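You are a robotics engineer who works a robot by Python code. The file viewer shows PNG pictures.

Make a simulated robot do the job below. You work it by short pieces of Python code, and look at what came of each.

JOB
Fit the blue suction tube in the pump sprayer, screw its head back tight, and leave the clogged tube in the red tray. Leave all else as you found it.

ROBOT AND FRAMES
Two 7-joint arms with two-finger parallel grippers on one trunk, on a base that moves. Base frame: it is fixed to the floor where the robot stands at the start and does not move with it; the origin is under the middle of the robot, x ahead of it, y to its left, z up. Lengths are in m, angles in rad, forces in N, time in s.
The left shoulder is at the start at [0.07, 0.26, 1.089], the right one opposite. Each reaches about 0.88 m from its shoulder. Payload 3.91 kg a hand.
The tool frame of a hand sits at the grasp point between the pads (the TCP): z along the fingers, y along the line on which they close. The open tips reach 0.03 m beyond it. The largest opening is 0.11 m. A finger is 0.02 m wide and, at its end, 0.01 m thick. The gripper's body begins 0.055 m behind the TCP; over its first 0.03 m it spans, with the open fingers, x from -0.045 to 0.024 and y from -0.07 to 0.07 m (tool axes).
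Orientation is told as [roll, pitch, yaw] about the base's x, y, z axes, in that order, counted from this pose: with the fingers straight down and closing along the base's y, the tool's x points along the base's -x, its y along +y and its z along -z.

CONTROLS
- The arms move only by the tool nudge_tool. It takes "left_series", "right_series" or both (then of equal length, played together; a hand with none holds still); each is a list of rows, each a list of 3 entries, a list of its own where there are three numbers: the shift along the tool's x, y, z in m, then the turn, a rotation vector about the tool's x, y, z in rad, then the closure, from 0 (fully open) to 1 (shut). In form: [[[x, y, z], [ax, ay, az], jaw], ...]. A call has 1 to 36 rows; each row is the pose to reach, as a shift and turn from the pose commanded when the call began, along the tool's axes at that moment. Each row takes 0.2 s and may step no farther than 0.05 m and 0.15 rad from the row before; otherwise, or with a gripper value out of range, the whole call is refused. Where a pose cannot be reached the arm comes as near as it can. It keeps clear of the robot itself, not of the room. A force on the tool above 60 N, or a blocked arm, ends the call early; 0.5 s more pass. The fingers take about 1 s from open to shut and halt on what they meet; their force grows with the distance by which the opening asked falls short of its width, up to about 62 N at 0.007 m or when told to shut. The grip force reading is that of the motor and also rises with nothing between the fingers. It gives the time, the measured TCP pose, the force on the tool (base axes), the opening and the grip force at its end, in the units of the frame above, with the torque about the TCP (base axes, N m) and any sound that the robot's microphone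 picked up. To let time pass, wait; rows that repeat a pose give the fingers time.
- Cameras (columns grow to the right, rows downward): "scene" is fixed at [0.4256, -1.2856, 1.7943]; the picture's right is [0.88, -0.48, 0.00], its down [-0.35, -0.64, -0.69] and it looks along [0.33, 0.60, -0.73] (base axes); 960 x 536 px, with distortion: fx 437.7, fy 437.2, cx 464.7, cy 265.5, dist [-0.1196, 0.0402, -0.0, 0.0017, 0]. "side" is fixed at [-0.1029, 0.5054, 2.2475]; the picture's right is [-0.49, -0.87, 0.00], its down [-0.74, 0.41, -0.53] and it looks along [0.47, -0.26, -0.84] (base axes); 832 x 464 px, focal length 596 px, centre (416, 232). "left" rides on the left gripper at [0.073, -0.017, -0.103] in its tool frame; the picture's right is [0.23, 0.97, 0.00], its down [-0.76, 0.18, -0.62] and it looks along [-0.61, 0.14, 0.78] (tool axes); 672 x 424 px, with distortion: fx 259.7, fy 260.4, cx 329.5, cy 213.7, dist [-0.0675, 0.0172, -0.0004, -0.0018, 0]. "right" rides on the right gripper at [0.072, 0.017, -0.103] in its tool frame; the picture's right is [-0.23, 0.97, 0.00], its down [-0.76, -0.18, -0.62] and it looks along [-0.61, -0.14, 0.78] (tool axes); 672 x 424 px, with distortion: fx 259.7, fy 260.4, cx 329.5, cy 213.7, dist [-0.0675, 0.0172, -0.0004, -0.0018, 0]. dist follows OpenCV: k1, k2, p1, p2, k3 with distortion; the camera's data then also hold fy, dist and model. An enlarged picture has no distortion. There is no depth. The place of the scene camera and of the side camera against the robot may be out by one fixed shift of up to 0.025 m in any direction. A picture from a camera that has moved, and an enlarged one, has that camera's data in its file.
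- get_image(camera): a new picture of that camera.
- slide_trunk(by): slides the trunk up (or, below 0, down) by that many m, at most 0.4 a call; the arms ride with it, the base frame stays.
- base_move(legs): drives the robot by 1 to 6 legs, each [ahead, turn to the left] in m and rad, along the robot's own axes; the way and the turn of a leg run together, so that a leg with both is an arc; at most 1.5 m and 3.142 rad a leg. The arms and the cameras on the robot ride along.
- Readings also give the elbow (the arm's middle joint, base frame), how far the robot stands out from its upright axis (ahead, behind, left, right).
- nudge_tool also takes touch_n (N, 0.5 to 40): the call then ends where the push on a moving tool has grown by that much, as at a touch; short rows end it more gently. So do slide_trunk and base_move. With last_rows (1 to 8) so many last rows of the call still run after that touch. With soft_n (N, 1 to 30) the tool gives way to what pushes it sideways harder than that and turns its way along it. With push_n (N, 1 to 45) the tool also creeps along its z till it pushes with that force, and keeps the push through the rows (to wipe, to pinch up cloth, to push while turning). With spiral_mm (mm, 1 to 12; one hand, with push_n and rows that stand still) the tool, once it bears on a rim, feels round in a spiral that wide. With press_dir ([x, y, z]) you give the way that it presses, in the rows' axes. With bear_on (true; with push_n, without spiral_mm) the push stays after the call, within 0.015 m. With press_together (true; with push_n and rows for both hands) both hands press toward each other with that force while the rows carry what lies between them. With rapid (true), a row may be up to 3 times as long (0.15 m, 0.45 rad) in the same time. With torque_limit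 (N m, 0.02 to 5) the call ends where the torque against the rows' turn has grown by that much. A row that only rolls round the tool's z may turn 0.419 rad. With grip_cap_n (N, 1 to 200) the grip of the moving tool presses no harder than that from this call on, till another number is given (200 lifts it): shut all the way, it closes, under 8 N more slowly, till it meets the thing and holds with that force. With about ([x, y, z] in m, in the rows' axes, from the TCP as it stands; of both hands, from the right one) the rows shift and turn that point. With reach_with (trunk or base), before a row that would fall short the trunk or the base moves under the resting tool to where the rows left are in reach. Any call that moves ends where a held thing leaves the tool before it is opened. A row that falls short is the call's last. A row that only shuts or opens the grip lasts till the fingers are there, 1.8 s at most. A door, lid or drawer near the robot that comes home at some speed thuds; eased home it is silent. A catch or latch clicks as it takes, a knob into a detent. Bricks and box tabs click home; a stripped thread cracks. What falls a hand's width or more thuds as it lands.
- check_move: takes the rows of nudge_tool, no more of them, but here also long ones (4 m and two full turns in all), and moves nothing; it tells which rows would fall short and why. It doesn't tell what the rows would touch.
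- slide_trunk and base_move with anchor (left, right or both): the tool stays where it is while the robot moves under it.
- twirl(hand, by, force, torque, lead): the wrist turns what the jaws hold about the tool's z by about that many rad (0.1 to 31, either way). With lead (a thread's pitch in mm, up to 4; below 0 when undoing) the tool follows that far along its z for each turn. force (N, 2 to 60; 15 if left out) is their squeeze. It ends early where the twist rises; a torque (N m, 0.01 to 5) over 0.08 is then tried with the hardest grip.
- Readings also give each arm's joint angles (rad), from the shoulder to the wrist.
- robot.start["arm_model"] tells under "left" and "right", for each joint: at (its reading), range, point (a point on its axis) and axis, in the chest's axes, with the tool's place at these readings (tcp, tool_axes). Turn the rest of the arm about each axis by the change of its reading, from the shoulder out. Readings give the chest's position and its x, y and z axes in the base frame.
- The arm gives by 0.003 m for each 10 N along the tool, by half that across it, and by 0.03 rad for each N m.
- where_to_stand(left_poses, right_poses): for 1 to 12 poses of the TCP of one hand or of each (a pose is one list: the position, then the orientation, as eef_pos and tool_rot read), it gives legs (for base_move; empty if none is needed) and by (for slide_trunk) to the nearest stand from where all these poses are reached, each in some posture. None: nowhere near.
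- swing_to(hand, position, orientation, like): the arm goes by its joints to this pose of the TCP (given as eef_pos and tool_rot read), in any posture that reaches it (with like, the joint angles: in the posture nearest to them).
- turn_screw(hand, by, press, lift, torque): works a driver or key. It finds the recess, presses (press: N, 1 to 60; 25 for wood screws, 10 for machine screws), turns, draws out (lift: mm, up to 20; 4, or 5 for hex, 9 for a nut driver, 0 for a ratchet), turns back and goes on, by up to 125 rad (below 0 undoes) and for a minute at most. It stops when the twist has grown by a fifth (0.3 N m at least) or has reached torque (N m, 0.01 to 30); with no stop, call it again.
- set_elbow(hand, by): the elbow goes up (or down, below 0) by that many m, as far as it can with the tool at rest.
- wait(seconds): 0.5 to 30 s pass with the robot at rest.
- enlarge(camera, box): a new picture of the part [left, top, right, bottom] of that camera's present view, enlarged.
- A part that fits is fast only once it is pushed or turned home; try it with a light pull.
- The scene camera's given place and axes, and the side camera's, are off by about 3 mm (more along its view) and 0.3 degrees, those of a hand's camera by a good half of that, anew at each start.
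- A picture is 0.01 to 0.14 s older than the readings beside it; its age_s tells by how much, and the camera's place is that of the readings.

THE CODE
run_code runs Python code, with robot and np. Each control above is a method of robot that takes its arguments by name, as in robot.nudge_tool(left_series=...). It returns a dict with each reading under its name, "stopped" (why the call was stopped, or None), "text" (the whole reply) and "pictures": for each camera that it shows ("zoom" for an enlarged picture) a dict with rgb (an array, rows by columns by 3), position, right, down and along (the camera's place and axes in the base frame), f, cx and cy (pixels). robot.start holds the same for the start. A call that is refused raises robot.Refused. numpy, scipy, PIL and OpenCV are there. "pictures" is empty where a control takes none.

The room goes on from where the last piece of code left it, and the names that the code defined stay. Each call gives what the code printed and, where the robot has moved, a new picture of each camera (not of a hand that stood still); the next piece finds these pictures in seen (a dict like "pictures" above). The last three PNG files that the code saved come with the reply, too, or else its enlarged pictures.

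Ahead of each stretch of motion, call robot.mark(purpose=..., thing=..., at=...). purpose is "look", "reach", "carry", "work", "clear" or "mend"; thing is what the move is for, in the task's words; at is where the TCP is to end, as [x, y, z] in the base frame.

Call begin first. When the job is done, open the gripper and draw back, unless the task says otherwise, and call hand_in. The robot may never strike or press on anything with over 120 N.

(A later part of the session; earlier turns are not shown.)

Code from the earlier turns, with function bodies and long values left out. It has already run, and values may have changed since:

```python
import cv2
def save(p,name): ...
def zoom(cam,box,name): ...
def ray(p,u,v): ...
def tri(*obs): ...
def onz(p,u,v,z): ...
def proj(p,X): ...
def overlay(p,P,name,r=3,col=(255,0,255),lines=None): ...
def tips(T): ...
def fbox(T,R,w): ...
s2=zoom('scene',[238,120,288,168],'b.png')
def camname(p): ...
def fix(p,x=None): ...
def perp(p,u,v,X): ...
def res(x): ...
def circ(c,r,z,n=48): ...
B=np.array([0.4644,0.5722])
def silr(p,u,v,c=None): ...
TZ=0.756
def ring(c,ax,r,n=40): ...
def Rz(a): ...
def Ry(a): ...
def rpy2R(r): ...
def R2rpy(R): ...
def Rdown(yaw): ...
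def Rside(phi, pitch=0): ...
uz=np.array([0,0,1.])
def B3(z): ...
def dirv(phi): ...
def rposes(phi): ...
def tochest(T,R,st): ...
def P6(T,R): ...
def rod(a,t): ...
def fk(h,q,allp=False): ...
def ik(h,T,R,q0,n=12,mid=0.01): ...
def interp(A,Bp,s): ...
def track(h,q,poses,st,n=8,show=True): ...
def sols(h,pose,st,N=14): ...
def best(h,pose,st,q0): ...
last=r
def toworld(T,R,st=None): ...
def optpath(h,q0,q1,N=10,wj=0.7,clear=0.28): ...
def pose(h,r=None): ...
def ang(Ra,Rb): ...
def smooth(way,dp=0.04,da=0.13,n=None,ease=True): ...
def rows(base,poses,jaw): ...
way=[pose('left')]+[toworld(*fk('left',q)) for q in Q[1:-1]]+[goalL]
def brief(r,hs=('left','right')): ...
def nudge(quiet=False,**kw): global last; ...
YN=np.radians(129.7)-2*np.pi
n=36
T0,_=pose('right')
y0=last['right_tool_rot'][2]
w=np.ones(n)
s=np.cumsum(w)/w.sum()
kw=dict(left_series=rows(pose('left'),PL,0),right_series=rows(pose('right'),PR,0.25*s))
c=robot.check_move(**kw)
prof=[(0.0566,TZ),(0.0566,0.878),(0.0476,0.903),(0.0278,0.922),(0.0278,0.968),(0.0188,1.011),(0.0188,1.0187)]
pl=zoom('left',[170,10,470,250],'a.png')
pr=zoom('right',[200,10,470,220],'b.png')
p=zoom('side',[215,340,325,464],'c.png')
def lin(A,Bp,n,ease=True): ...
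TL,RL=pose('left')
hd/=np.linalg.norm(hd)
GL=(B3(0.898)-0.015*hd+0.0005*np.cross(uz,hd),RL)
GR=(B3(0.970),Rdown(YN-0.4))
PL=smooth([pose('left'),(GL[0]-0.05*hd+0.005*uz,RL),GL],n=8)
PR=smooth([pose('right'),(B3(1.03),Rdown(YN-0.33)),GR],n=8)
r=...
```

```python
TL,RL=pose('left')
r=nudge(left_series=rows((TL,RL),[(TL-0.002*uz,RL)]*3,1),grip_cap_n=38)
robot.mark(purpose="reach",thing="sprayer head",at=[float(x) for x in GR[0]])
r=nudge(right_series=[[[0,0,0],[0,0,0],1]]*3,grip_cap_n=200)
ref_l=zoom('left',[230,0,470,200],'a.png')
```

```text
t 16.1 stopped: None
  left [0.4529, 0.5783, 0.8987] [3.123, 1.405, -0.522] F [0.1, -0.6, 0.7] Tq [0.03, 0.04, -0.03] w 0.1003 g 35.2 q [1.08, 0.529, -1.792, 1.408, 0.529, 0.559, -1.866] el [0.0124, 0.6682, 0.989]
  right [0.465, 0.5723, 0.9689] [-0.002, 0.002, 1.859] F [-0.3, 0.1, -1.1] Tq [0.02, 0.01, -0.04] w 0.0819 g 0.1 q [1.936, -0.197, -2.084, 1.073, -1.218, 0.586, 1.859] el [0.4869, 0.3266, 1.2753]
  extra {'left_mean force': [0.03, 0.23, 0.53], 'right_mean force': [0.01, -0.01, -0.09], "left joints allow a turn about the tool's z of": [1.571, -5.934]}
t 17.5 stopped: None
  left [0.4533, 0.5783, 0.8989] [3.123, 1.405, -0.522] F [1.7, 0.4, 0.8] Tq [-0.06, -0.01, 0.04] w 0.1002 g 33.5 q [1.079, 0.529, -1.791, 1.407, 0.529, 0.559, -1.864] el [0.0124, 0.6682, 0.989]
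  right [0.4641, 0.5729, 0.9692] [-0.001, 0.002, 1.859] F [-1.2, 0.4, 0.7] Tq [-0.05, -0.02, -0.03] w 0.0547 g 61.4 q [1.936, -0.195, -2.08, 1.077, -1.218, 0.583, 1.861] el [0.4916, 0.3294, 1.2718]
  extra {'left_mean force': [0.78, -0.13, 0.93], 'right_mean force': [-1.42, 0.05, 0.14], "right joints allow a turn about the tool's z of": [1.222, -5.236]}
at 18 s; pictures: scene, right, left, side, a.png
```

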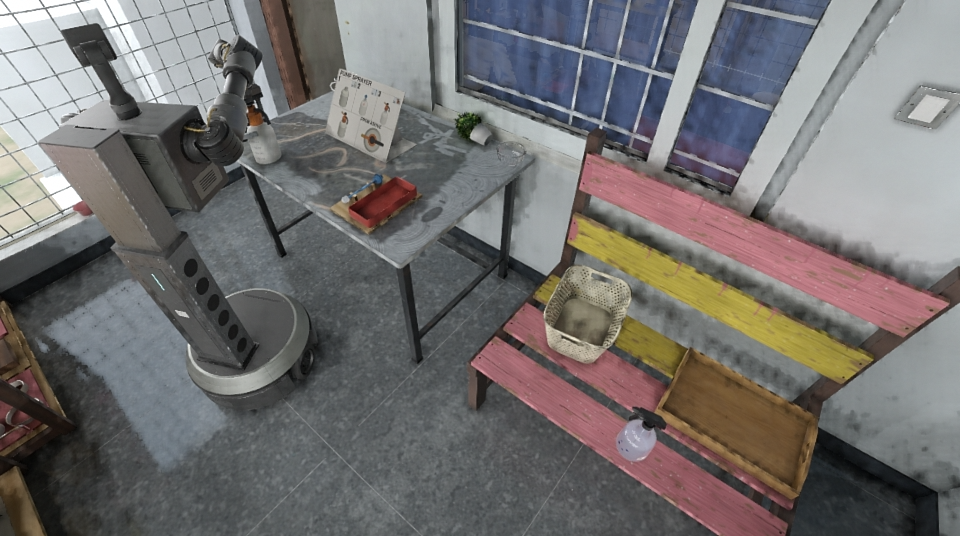

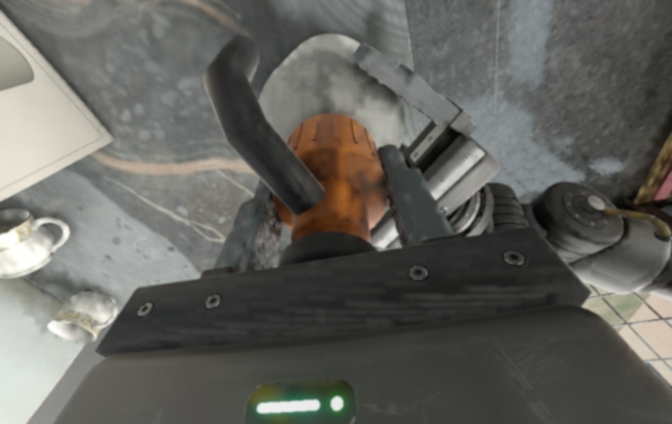

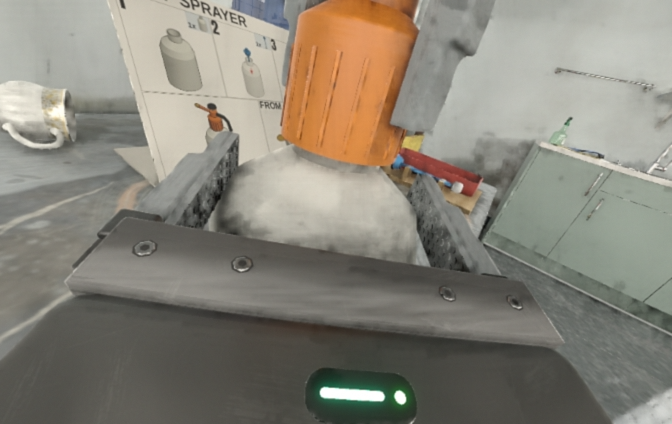

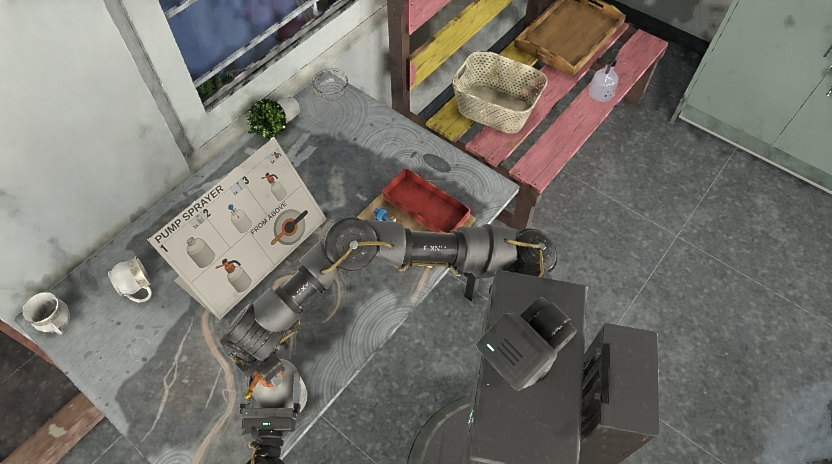

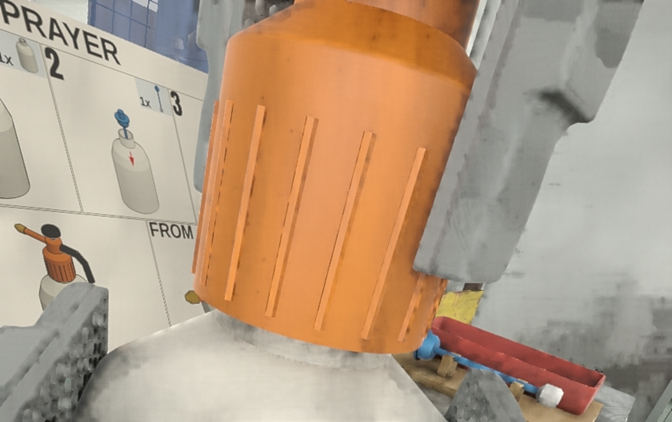

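```python
robot.mark(purpose="work",thing="sprayer head",at=[float(x) for x in B3(0.972)])
ref_full=seen['left'];ref_right=seen['right'];TIGHT=pose('right');LH0=pose('left')
turned=0.0
def turn(a,step=0.2,lead=0.003,dz=0,shift=(0,0,0),hold=0,**kw):
    global turned
    n=int(np.ceil(abs(a)/step));R=pose('right')[1];sh=R.T@np.array(shift,float)
    rw=[[[float(sh[0]*s),float(sh[1]*s),float(-(lead*a/(2*np.pi)+dz)*s)],[0,0,float(-a*s)],1] for s in np.arange(1,n+1)/n]
    y0=last['right_tool_rot'][2]
    r=nudge(quiet=True,right_series=rw+[rw[-1]]*hold,**kw)
    d=(r['right_tool_rot'][2]-y0-a/2+np.pi)%(2*np.pi)-np.pi+a/2;turned+=d
    print('turned %.3f'%turned,r['stopped'],'R',r['right_eef_pos'],r['right_tool_rot'],r.get('right_mean force',r['right_wrist_force']),r['right_torque'],r['right_width'],'j7',r['right_joint angles'][6],'| L',r['left_eef_pos'],r.get('left_mean force',r['left_wrist_force']),r['left_torque'],r['left_width'],{k:v for k,v in r.items() if 'sound' in k or 'heard' in k})
    return r
r=turn(0.06,0.03)
r=turn(0.08,0.04)
r=turn(0.12,0.06)
if abs(r['right_torque'][2])<1.5: r=turn(1.2,0.15,hold=2)
print(r['text'])
```

```text
turned 0.034 None R [0.4645, 0.5732, 0.9692] [-0.002, 0.002, 1.893] [-2.9, 1.3, 1.2] [-0.02, 0.0, -0.88] 0.0547 j7 1.831 | L [0.4534, 0.5786, 0.8992] [0.8, -1.2, 2.8] [-0.24, 0.09, 0.82] 0.1002 {}
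turned 0.088 None R [0.4648, 0.5725, 0.9698] [-0.001, 0.001, 1.947] [-1.2, 2.9, 0.0] [-0.04, 0.0, -1.58] 0.0547 j7 1.782 | L [0.4532, 0.5797, 0.8986] [0.2, -2.3, 4.4] [-0.15, -0.01, 1.49] 0.0995 {}
turned 0.236 None R [0.465, 0.5714, 0.9695] [-0.004, 0.002, 2.095] [3.8, 1.2, 0.0] [0.04, 0.03, -0.95] 0.0547 j7 1.656 | L [0.4525, 0.5789, 0.9032] [-3.6, -1.6, 13.2] [-0.23, -0.1, 0.84] 0.0965 {}
turned 0.892 stopped in row 5 (left hand): the held thing left the tool; the commanded pose is now the measured one R [0.4678, 0.5722, 0.9686] [-0.003, 0.004, 2.751] [2.9, 0.1, 0.0] [-0.23, 0.01, 0.07] 0.0547 j7 1.075 | L [0.451, 0.5795, 0.9133] [-5.0, -1.0, 12.3] [-0.11, 0.02, -0.1] 0.0731 {}
t: 22.1
left_eef_pos: [0.451, 0.5795, 0.9133]
left_tool_rot: [-3.113, 1.374, -0.45]
left_wrist_force: [-5.0, -1.0, 12.3]
left_torque: [-0.11, 0.02, -0.1]
left_width: 0.0731
left_grasp_force: 7.1
left_joint angles: [1.082, 0.543, -1.775, 1.445, 0.543, 0.527, -1.873]
left_elbow: [0.0081, 0.6729, 0.9915]
right_eef_pos: [0.4678, 0.5722, 0.9686]
right_tool_rot: [-0.003, 0.004, 2.751]
right_wrist_force: [2.9, 0.1, 0.0]
right_torque: [-0.23, 0.01, 0.07]
right_width: 0.0547
right_grasp_force: 61.1
right_joint angles: [1.995, -0.209, -2.218, 1.136, -1.047, 0.674, 1.075]
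right_elbow: [0.4835, 0.3236, 1.2902]
right joints allow a turn about the tool's z of: [2.094, -4.363]
trunk travel left (down, up): [-0.668, 0.272]
robot x, y, heading: [0.0966, 0.1169, 0.865]
stands out: [0.65, 0.284, 0.507, 0.327]
chest position: [0.0961, 0.1144, 1.1565]
chest axes: [[0.6476, 0.762, 0.0008], [-0.762, 0.6476, -0.0003], [-0.0007, -0.0004, 1.0]]
stopped in row 5 (left hand): the held thing left the tool; the commanded pose is now the measured one
at 22 s; pictures: scene, right, left, side
```

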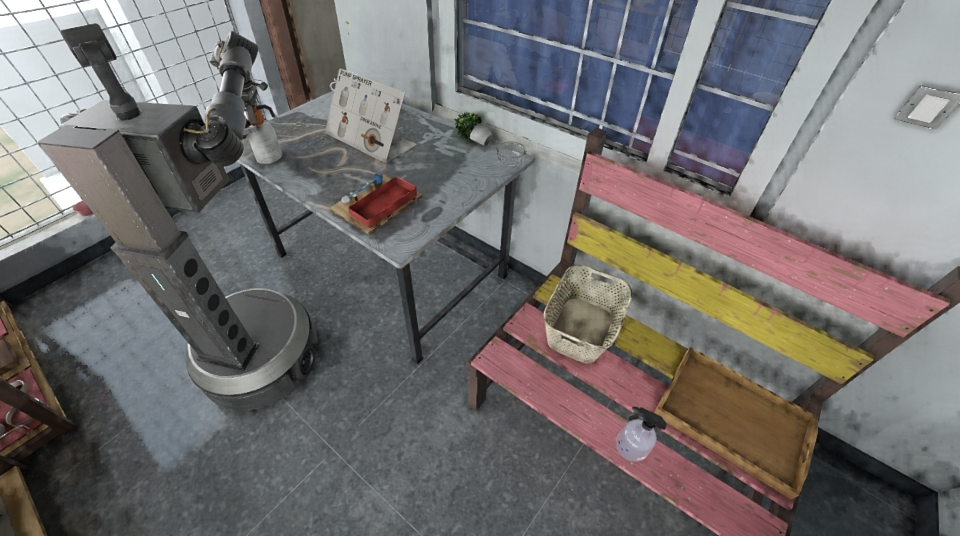

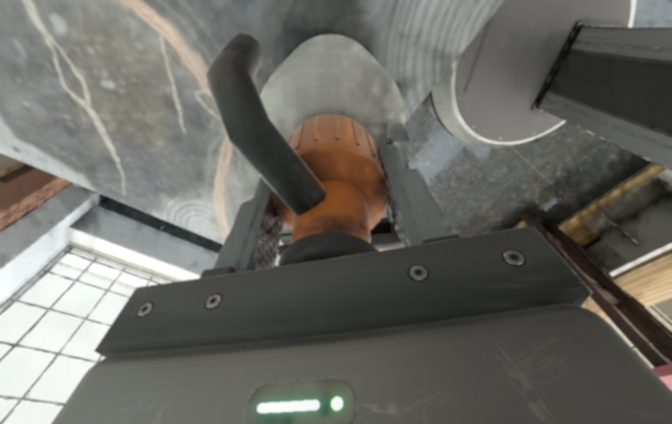

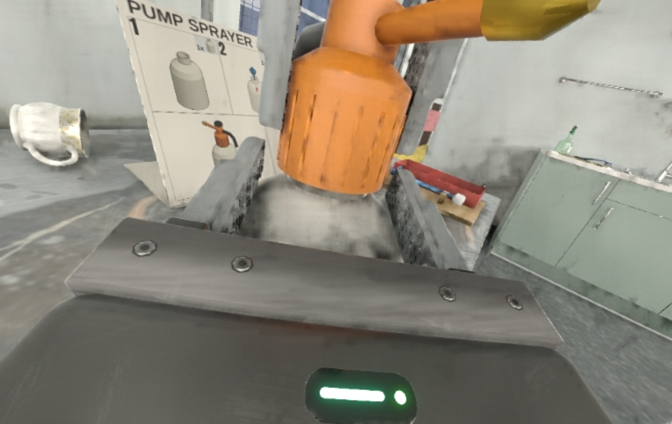

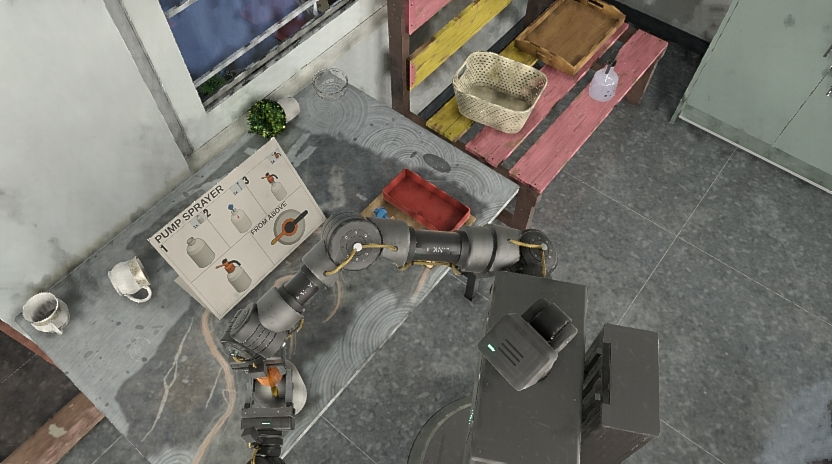

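```python
p=zoom('scene',[238,120,288,168],'a.png');overlay(fix(p),None,'a.png',lines=[circ(B,r,z) for r,z in prof[:2]]);s2b=p
p=zoom('left',[160,0,500,280],'b.png')
p=zoom('side',[215,340,325,464],'c.png')
```

```text
at 23 s; pictures: a.png, b.png, c.png
```

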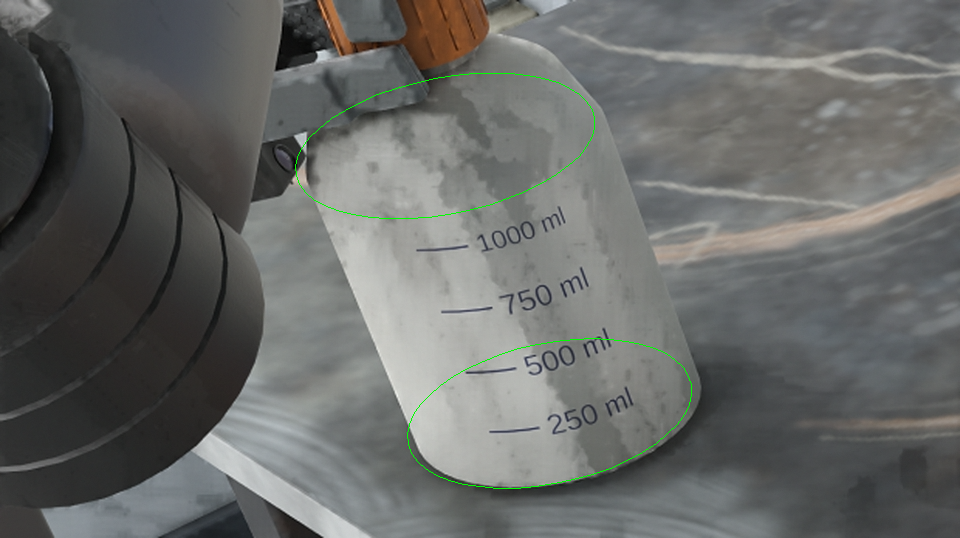

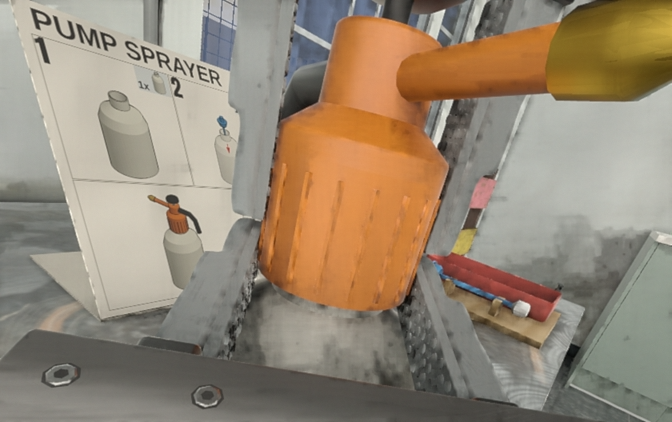

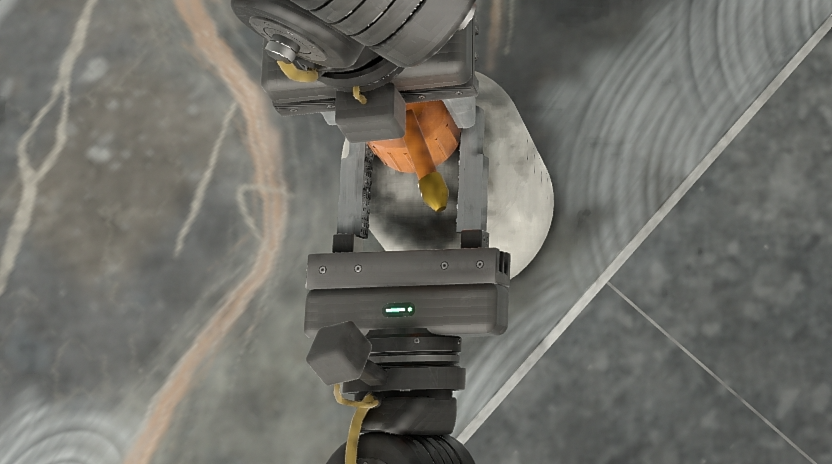

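```python
def cylhit(p,u,v,c,r=0.0566):
    o,d=ray(fix(p),u,v);e=o[:2]-c;a=d[:2]@d[:2];b=e@d[:2];t=(-b-np.sqrt(b*b-a*(e@e-r*r)))/a
    X=o+t*d;return round(float(np.arctan2(X[1]-c[1],X[0]-c[0])),3),round(float(X[2]),4)
print(silr(s2b,418,450),silr(s2b,701,385),silr(s2b,306,185),silr(s2b,604,114))
B2=B+[0.0035,0]
print([cylhit(s2,*uv,B) for uv in((418,423),(345,240),(508,432),(436,248))])
print([cylhit(s2b,*uv,B2) for uv in((539,428),(467,246),(631,399),(563,216))])
```

```text
(0.0538, 0.7549) (-0.06, 0.7521) (0.0544, 0.8756) (-0.0602, 0.8764)
[(-2.634, 0.7812), (-2.598, 0.8644), (-1.908, 0.782), (-1.9, 0.8648)]
[(-1.76, 0.7814), (-1.763, 0.8635), (-1.08, 0.7804), (-1.077, 0.8631)]
at 23 s; pictures: none, as the robot has not moved
```

```python
phL=np.arctan2(hd[1],hd[0])
GL=(B3(0.893)-0.014*hd,Rside(phL,-0.08))
robot.mark(purpose="mend",thing="pump sprayer",at=[float(x) for x in GL[0]])
A=pose('left');Rr=pose('right')
n=9
PL=[A,A]+lin(A,GL,n-2)
PR=[Rr,Rr]+lin(Rr,(B3(0.9690),Rdown(1.89)),n-2)
r=nudge(left_series=rows(A,PL,0),right_series=rows(Rr,PR,1),grip_cap_n=200)
print(pose('left')[0]-GL[0])
p=zoom('scene',[238,120,288,168],'a.png');overlay(fix(p),None,'a.png',lines=[circ(B,r_,z) for r_,z in prof[:2]]);s2b=p
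```

```text
t 26.9 stopped: None
  left [0.4523, 0.5804, 0.8884] [3.136, 1.502, -0.5] F [-0.2, -0.5, 1.1] Tq [-0.04, 0.05, -0.02] w 0.1098 g 0.5 q [1.127, 0.546, -1.827, 1.442, 0.445, 0.501, -1.887] el [0.0104, 0.6747, 1.005]
  right [0.4647, 0.5726, 0.9696] [-0.001, -0.001, 1.882] F [1.4, 0.9, 2.8] Tq [-0.14, -0.24, 0.09] w 0.0547 g 60.7 q [1.906, -0.192, -2.018, 1.044, -1.29, 0.538, 1.792] el [0.4911, 0.3329, 1.2645]
  extra {"left joints allow a turn about the tool's z of": [1.396, -5.934], "right joints allow a turn about the tool's z of": [1.222, -5.236]}
[ 0.0002  0.0014 -0.0046]
at 27 s; pictures: scene, right, left, side, a.png
```

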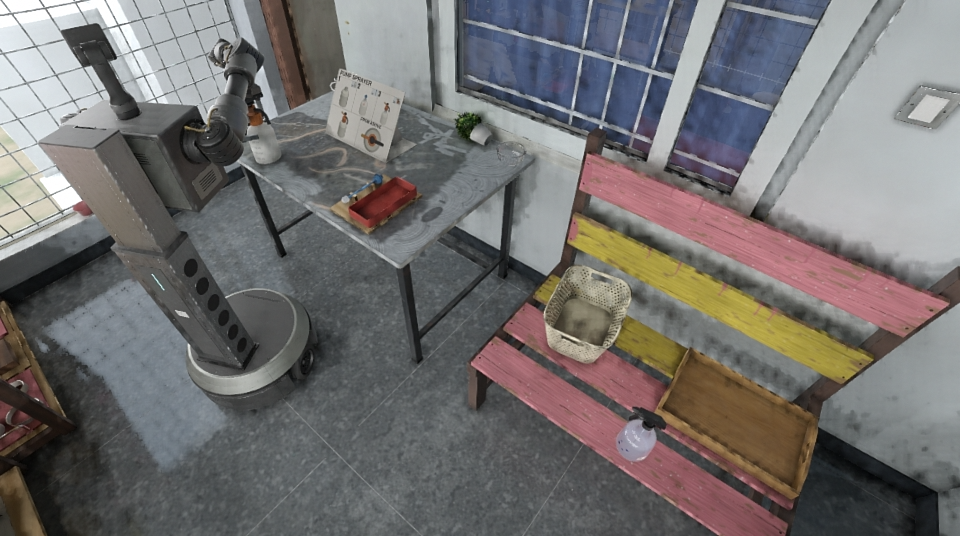

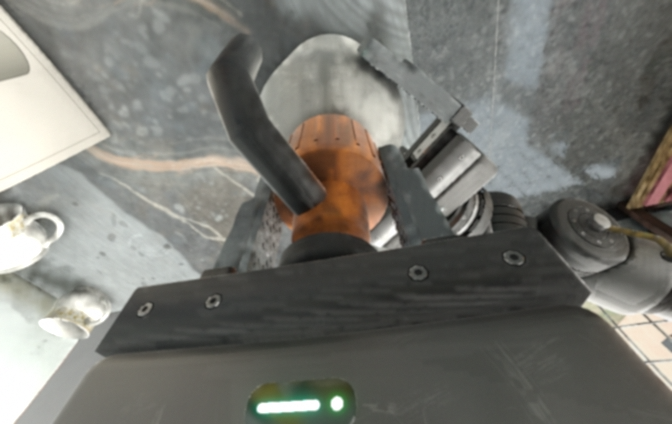

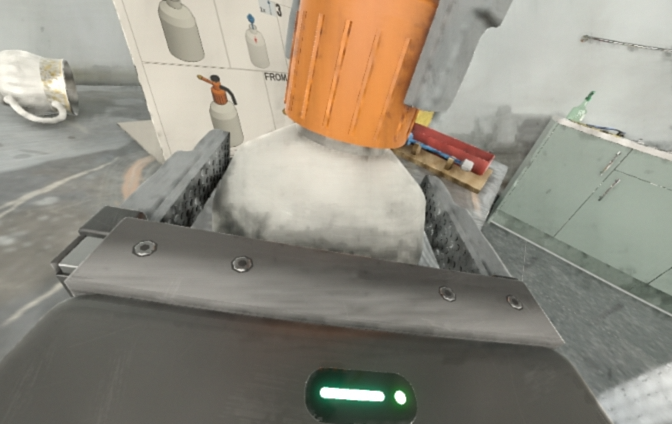

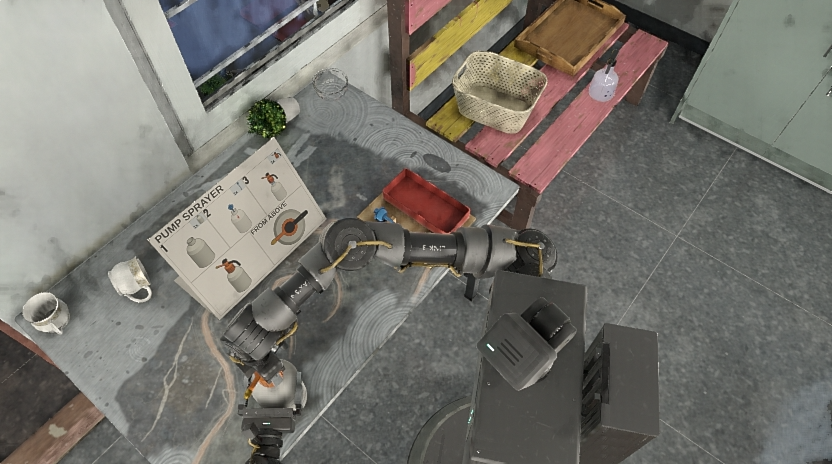

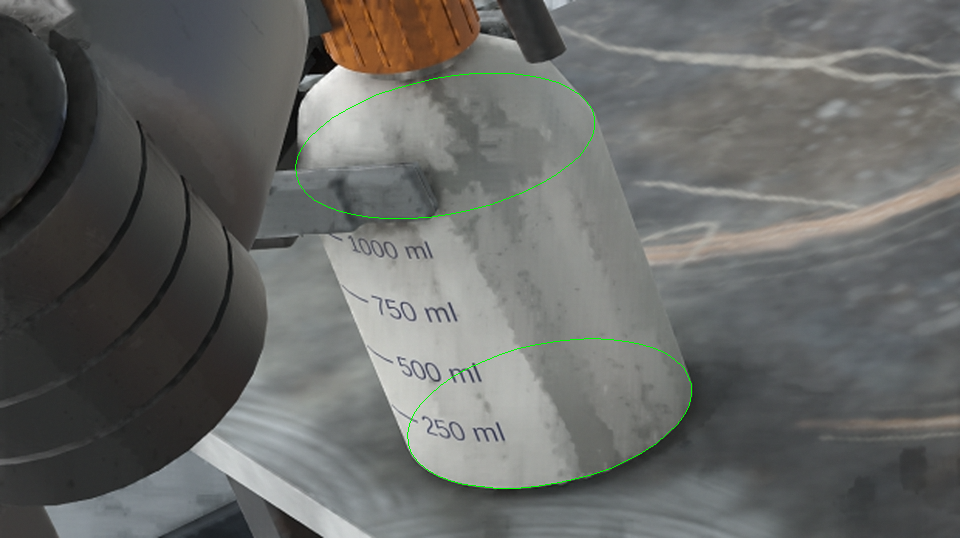

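```python
A=pose('left');lat=np.cross(uz,hd)
PL=[(A[0]-0.0012*lat-d*uz,A[1]) for d in (0.001,0.004,0.007,0.010,0.010)]
r=nudge(left_series=rows(A,PL,0))
p=zoom('scene',[238,120,288,168],'a.png')
```

```text
t 28.1 stopped: None
  left [0.4536, 0.5799, 0.887] [-3.083, 1.491, -0.438] F [-4.7, 0.0, 15.8] Tq [0.05, 0.01, -0.02] w 0.1101 g 2.4 q [1.114, 0.539, -1.824, 1.426, 0.457, 0.513, -1.892] el [0.0113, 0.6756, 0.9994]
  right [0.4646, 0.5723, 0.9695] [-0.003, -0.001, 1.88] F [3.1, 2.1, 2.5] Tq [-0.16, -0.21, -0.02] w 0.0547 g 61.1 q [1.904, -0.192, -2.019, 1.04, -1.29, 0.538, 1.791] el [0.4911, 0.3329, 1.2645]
  extra {"left joints allow a turn about the tool's z of": [1.396, -5.934]}
at 28 s; pictures: scene, left, side, a.png
```

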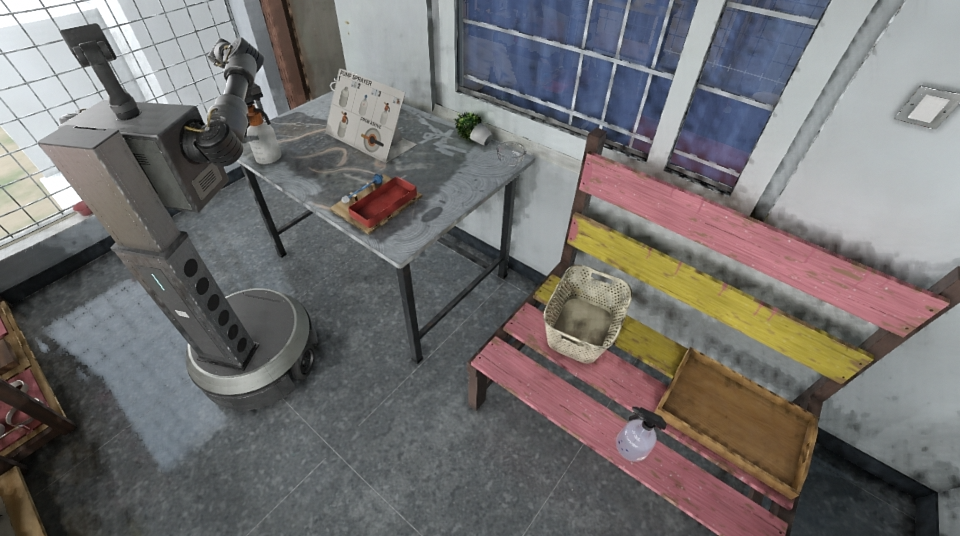

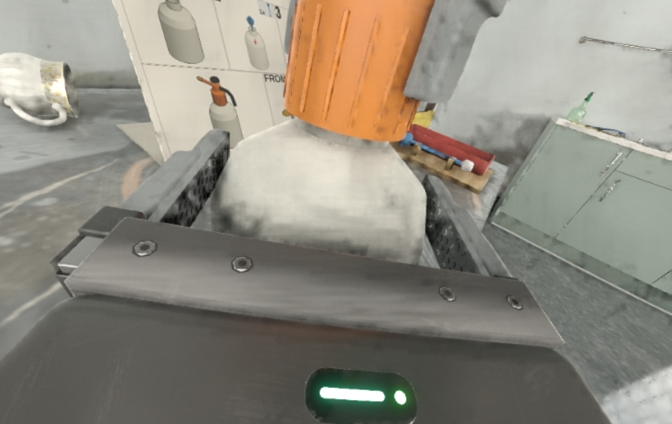

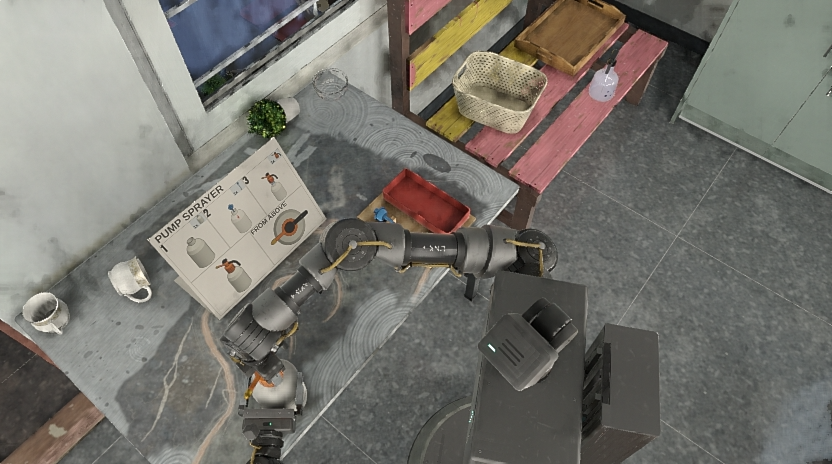

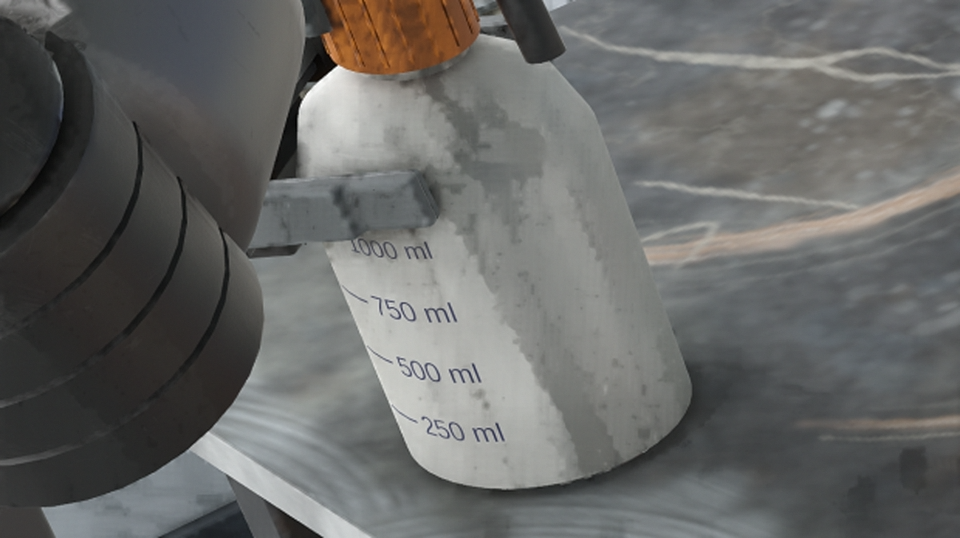

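```python
A=pose('left')
r=nudge(left_series=rows(A,[(A[0]-d*uz-d*0.2*hd,A[1]) for d in (0.002,0.004,0.006,0.006,0.006)],[0,0,1,1,1]),grip_cap_n=200)
robot.mark(purpose="work",thing="sprayer head",at=[float(x) for x in B3(0.972)])
turned=0;w0=r['left_width'];z0=r['left_eef_pos'][2]
for a in (0.12,0.08,0.08,0.1):
    r=turn(a,0.04)
    if r['stopped'] or w0-r['left_width']>0.002 or abs(r['right_torque'][2])<0.6: break
p=zoom('scene',[238,120,288,168],'a.png')
```

```text
t 29.1 stopped: None
  left [0.4535, 0.5798, 0.8867] [-3.092, 1.483, -0.449] F [-2.2, -0.8, 27.1] Tq [-0.13, 0.13, -0.08] w 0.1096 g 58.6 q [1.107, 0.536, -1.819, 1.417, 0.464, 0.524, -1.89] el [0.0091, 0.6743, 0.9982]
  right [0.4637, 0.5726, 0.9697] [-0.004, -0.001, 1.878] F [3.7, 5.1, 2.2] Tq [-0.24, -0.23, -0.02] w 0.0547 g 60.6 q [1.902, -0.192, -2.021, 1.037, -1.288, 0.538, 1.792] el [0.492, 0.3299, 1.2626]
  extra {'left_mean force': [-1.96, -1.72, 26.39], 'right_mean force': [3.93, 5.45, 0.58], "left joints allow a turn about the tool's z of": [1.396, -5.934]}
turned 0.054 None R [0.4636, 0.5731, 0.9696] [-0.002, -0.002, 1.932] [2.1, 3.8, 0.3] [0.16, -0.05, -2.05] 0.0547 j7 1.738 | L [0.4527, 0.5787, 0.8855] [-4.2, -4.8, 27.4] [-0.15, 0.0, 1.74] 0.1096 {}
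turned 0.124 None R [0.4657, 0.5711, 0.9686] [-0.002, -0.003, 2.002] [3.7, 1.7, 0.8] [-0.05, 0.04, -2.11] 0.0547 j7 1.676 | L [0.4528, 0.579, 0.8855] [-4.3, -4.1, 27.2] [-0.11, 0.05, 1.91] 0.1096 {}
turned 0.214 None R [0.4673, 0.571, 0.9699] [0.001, 0.003, 2.092] [5.2, -1.0, 0.4] [-0.12, 0.05, -1.98] 0.0544 j7 1.618 | L [0.4515, 0.579, 0.8852] [-5.1, -2.9, 27.0] [-0.23, 0.12, 1.9] 0.1096 {}
turned 0.307 None R [0.4661, 0.5726, 0.9696] [-0.002, 0.001, 2.185] [6.1, -0.4, 0.4] [0.12, -0.06, -2.22] 0.0542 j7 1.534 | L [0.4514, 0.5795, 0.8852] [-4.6, -3.0, 27.3] [-0.27, -0.01, 2.18] 0.1096 {}
at 33 s; pictures: scene, right, left, side, a.png
```

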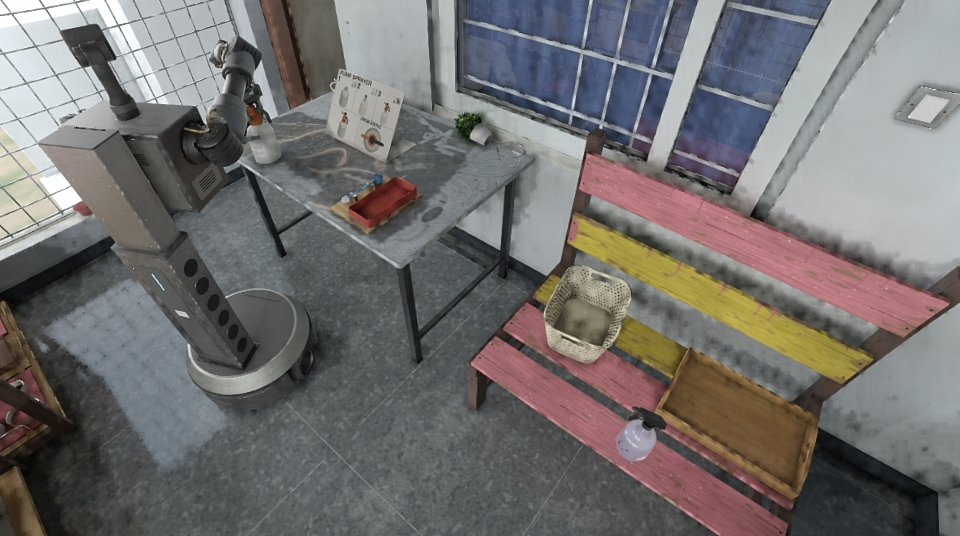

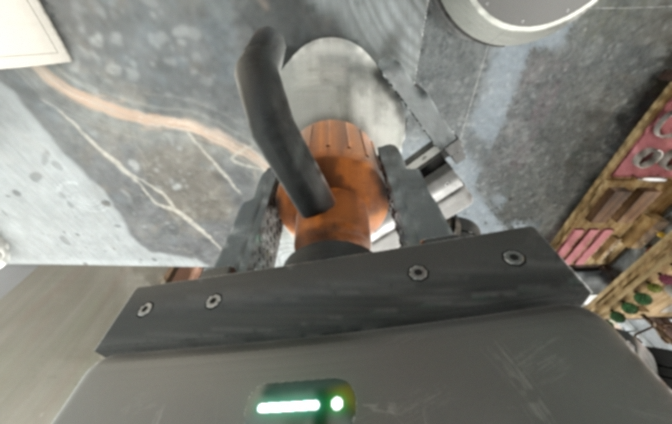

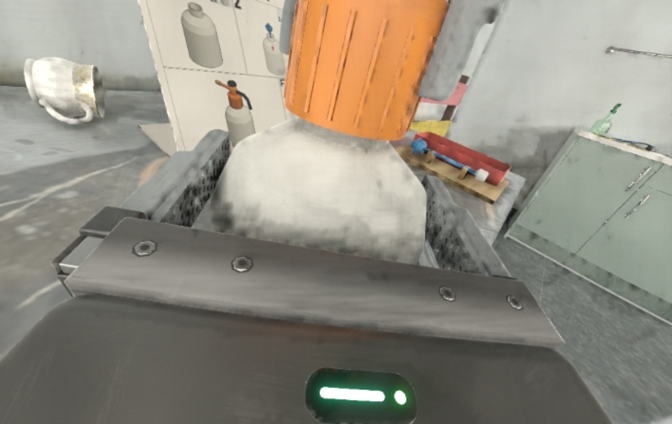

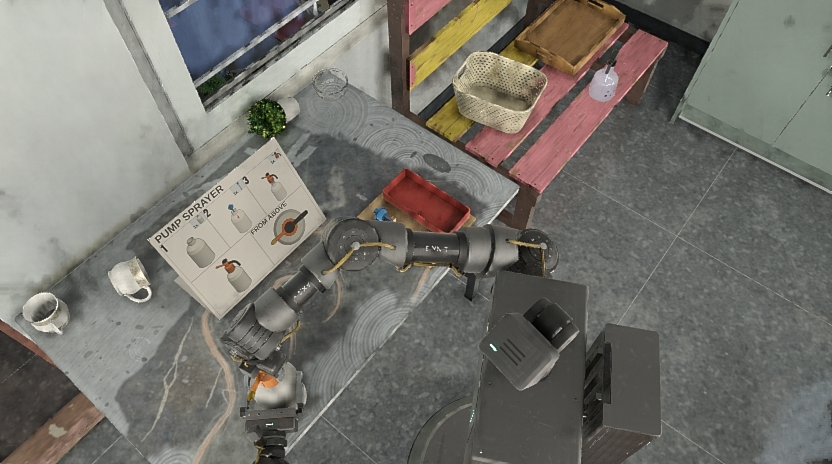

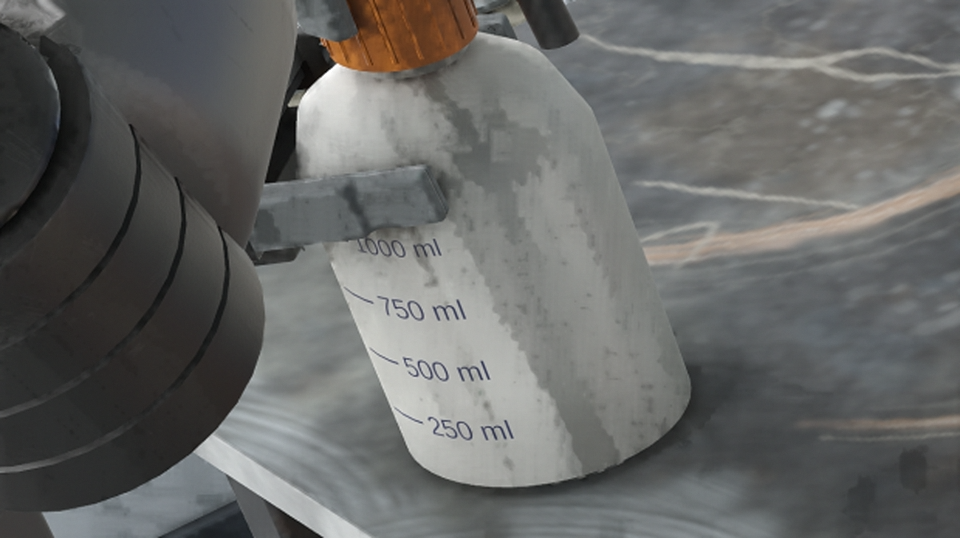

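```python
def hang(p,u,v,z=0.9308,c=None):
    c=B if c is None else c
    e=onz(fix(p),u,v,z)[:2]-c;return round(float(np.arctan2(e[1],e[0])),3),round(float(np.linalg.norm(e)),4)
print('handle',hang(s2,545,53),hang(p,560,39))
print('bottle',cylhit(s2,508,432,B),cylhit(p,512,431,B),cylhit(s2,436,248,B),cylhit(p,440,246,B))
a=cv2.addWeighted(s2['rgb'],.5,p['rgb'],.5,0);save(a,'a.png')
pl=zoom('left',[240,0,480,200],'b.png')
p=zoom('scene',[232,96,282,134],'c.png')
```

```text
handle (-0.882, 0.0706) (-0.723, 0.0696)
bottle (-1.908, 0.782) (-1.879, 0.7822) (-1.9, 0.8648) (-1.869, 0.8654)
at 33 s; pictures: a.png, b.png, c.png
```

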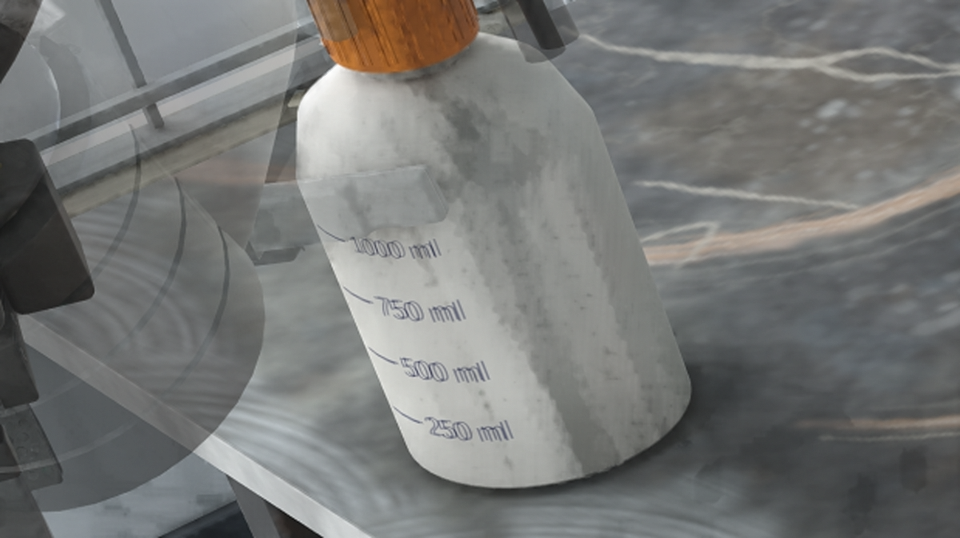

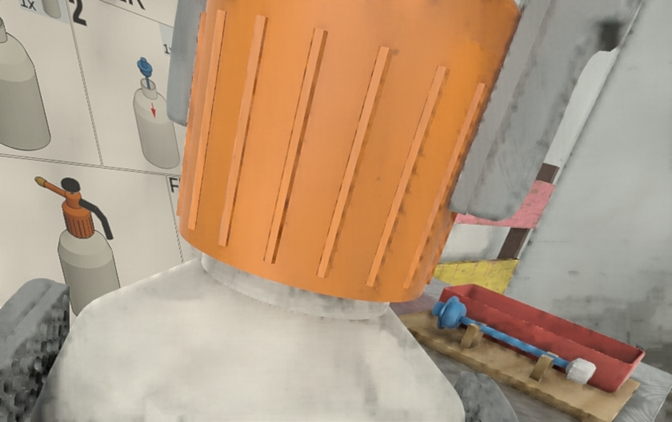

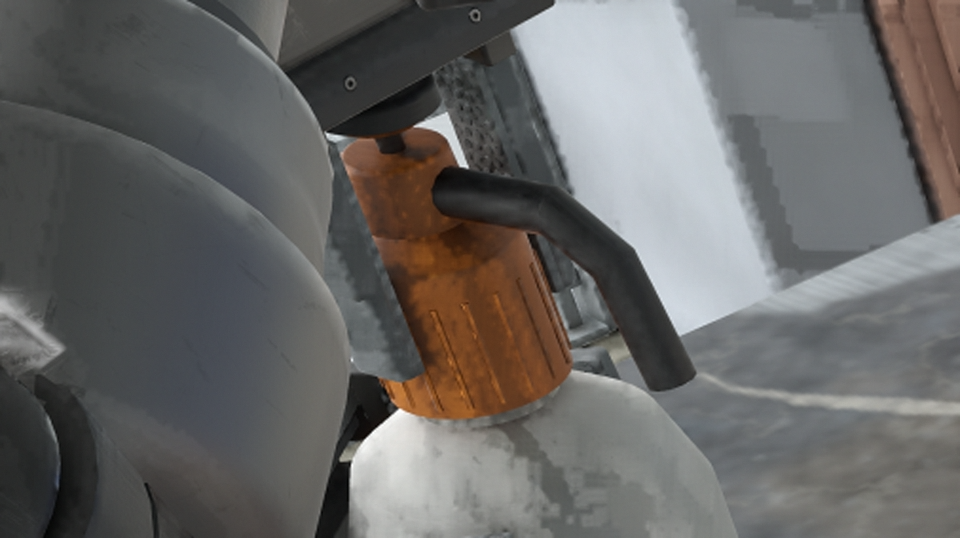

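```python
for a in (0.15,0.15):
    r=turn(a,0.03,lead=0.002)
    if r['stopped'] or w0-r['left_width']>0.002 or abs(r['right_torque'][2])<0.6: break
p=zoom('scene',[232,96,292,168],'a.png');pa=p
```

```text
turned 0.485 None R [0.4663, 0.5724, 0.9697] [-0.001, 0.001, 2.363] [5.7, 0.5, -0.4] [0.13, 0.08, -1.26] 0.0542 j7 1.382 | L [0.4511, 0.5791, 0.8852] [-4.4, -2.7, 27.5] [-0.29, 0.04, 1.41] 0.1096 {}
turned 0.673 None R [0.4661, 0.5701, 0.9693] [-0.001, 0.002, 2.551] [6.9, -1.1, -0.5] [0.09, 0.0, -0.18] 0.0542 j7 1.227 | L [0.4509, 0.5794, 0.8854] [-6.4, -2.6, 27.2] [-0.15, 0.13, 0.32] 0.1096 {}
at 36 s; pictures: scene, right, side, a.png
```

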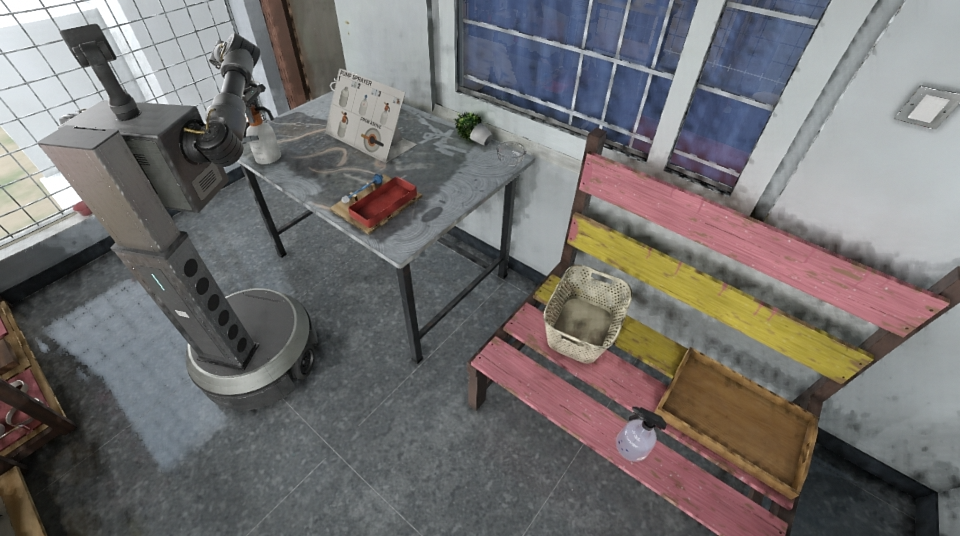

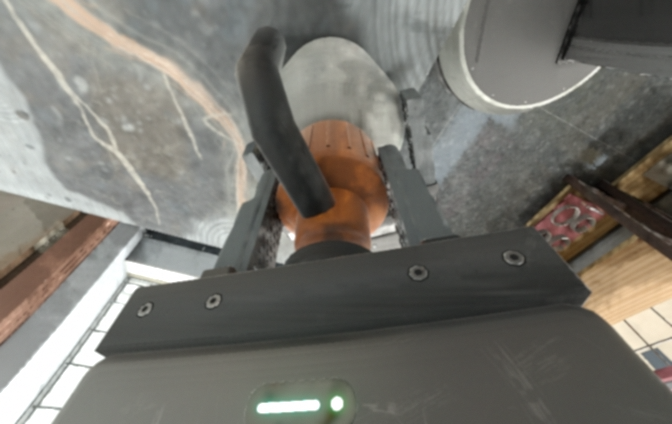

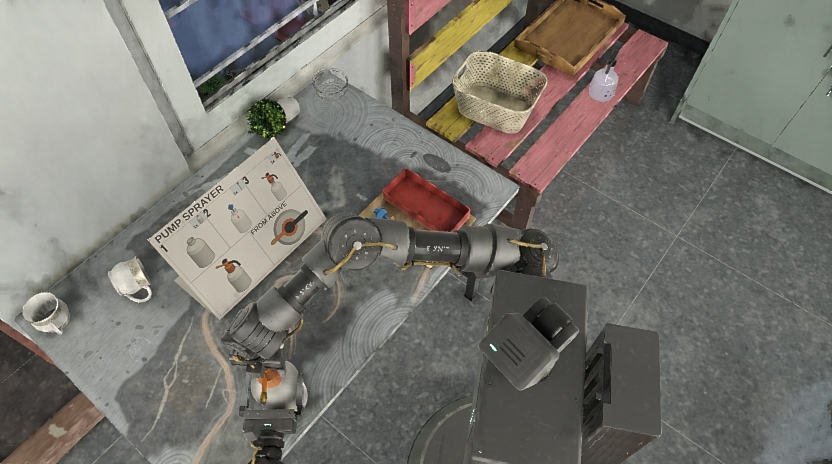

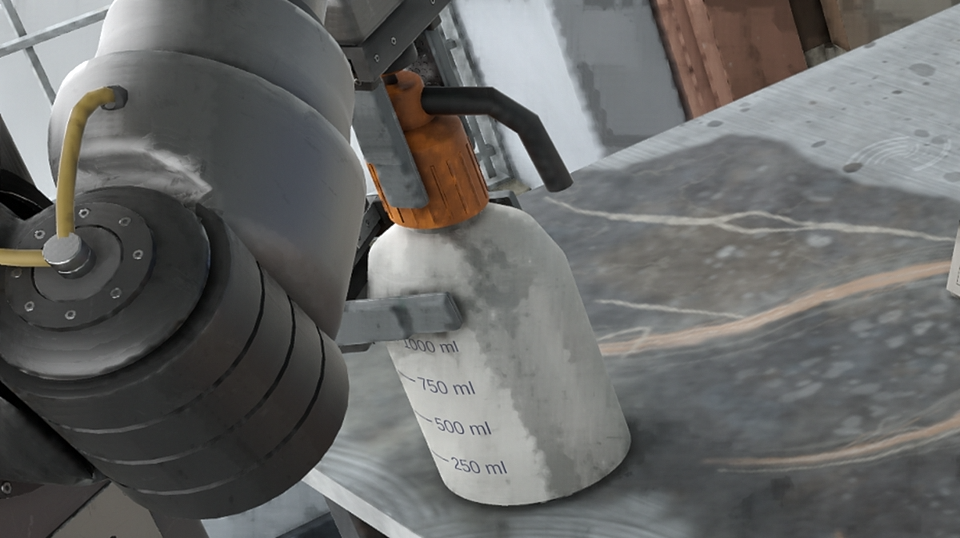

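```python
OFF=np.array([-0.0028,0,0])
def turn(a,step=0.2,lead=0.003,dz=0,shift=(0,0,0),hold=0,relief=0.0,**kw):
    global turned
    n=int(np.ceil(abs(a)/step-1e-6));R=pose('right')[1]
    F=np.array(last.get('right_mean force',last['right_wrist_force']),float);F[2]=0
    sh=R.T@(np.array(shift,float)+relief*F/3500)
    rw=[]
    for s in np.arange(1,n+1)/n:
        d=sh*min(1,s*n/2)+OFF-Rz(-a*s)@OFF;d[2]=-(lead*a/(2*np.pi)+dz)*s
        rw.append([[float(x) for x in d],[0,0,float(-a*s)],1])
    y0=last['right_tool_rot'][2]
    r=nudge(quiet=True,right_series=rw+[rw[-1]]*hold,**kw)
    d=(r['right_tool_rot'][2]-y0-a/2+np.pi)%(2*np.pi)-np.pi+a/2;turned+=d
    print('turned %.3f'%turned,r['stopped'],'R',r['right_eef_pos'],r['right_tool_rot'],r.get('right_mean force',r['right_wrist_force']),r['right_torque'],r['right_width'],'j7',r['right_joint angles'][6],'| L',r['left_eef_pos'],r.get('left_mean force',r['left_wrist_force']),r['left_torque'],r['left_width'],{k:v for k,v in r.items() if k not in robot.start and 'mean' not in k and 'allow' not in k})
    return r
r=turn(1.4,0.14,relief=1.0,dz=0.0005)
if r['stopped'] is None and abs(r['right_torque'][2])<0.5 and np.linalg.norm(r['right_wrist_force'])<10: r=turn(1.26,0.14,relief=0.6)
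```

```text
turned 2.073 None R [0.466, 0.5751, 0.9708] [-0.002, -0.001, -2.332] [4.1, 2.0, 0.5] [-0.07, 0.17, -0.11] 0.0542 j7 -0.113 | L [0.4511, 0.5792, 0.8854] [-6.6, -2.7, 26.7] [-0.3, -0.18, 0.28] 0.1096 {}
turned 3.334 None R [0.4627, 0.5749, 0.9696] [-0.002, -0.002, -1.071] [1.9, -1.2, -0.6] [-0.23, -0.12, -0.14] 0.0542 j7 -1.382 | L [0.4514, 0.5793, 0.8854] [-5.4, -1.5, 25.8] [-0.28, 0.0, 0.11] 0.1096 {}
at 40 s; pictures: scene, right, side
```

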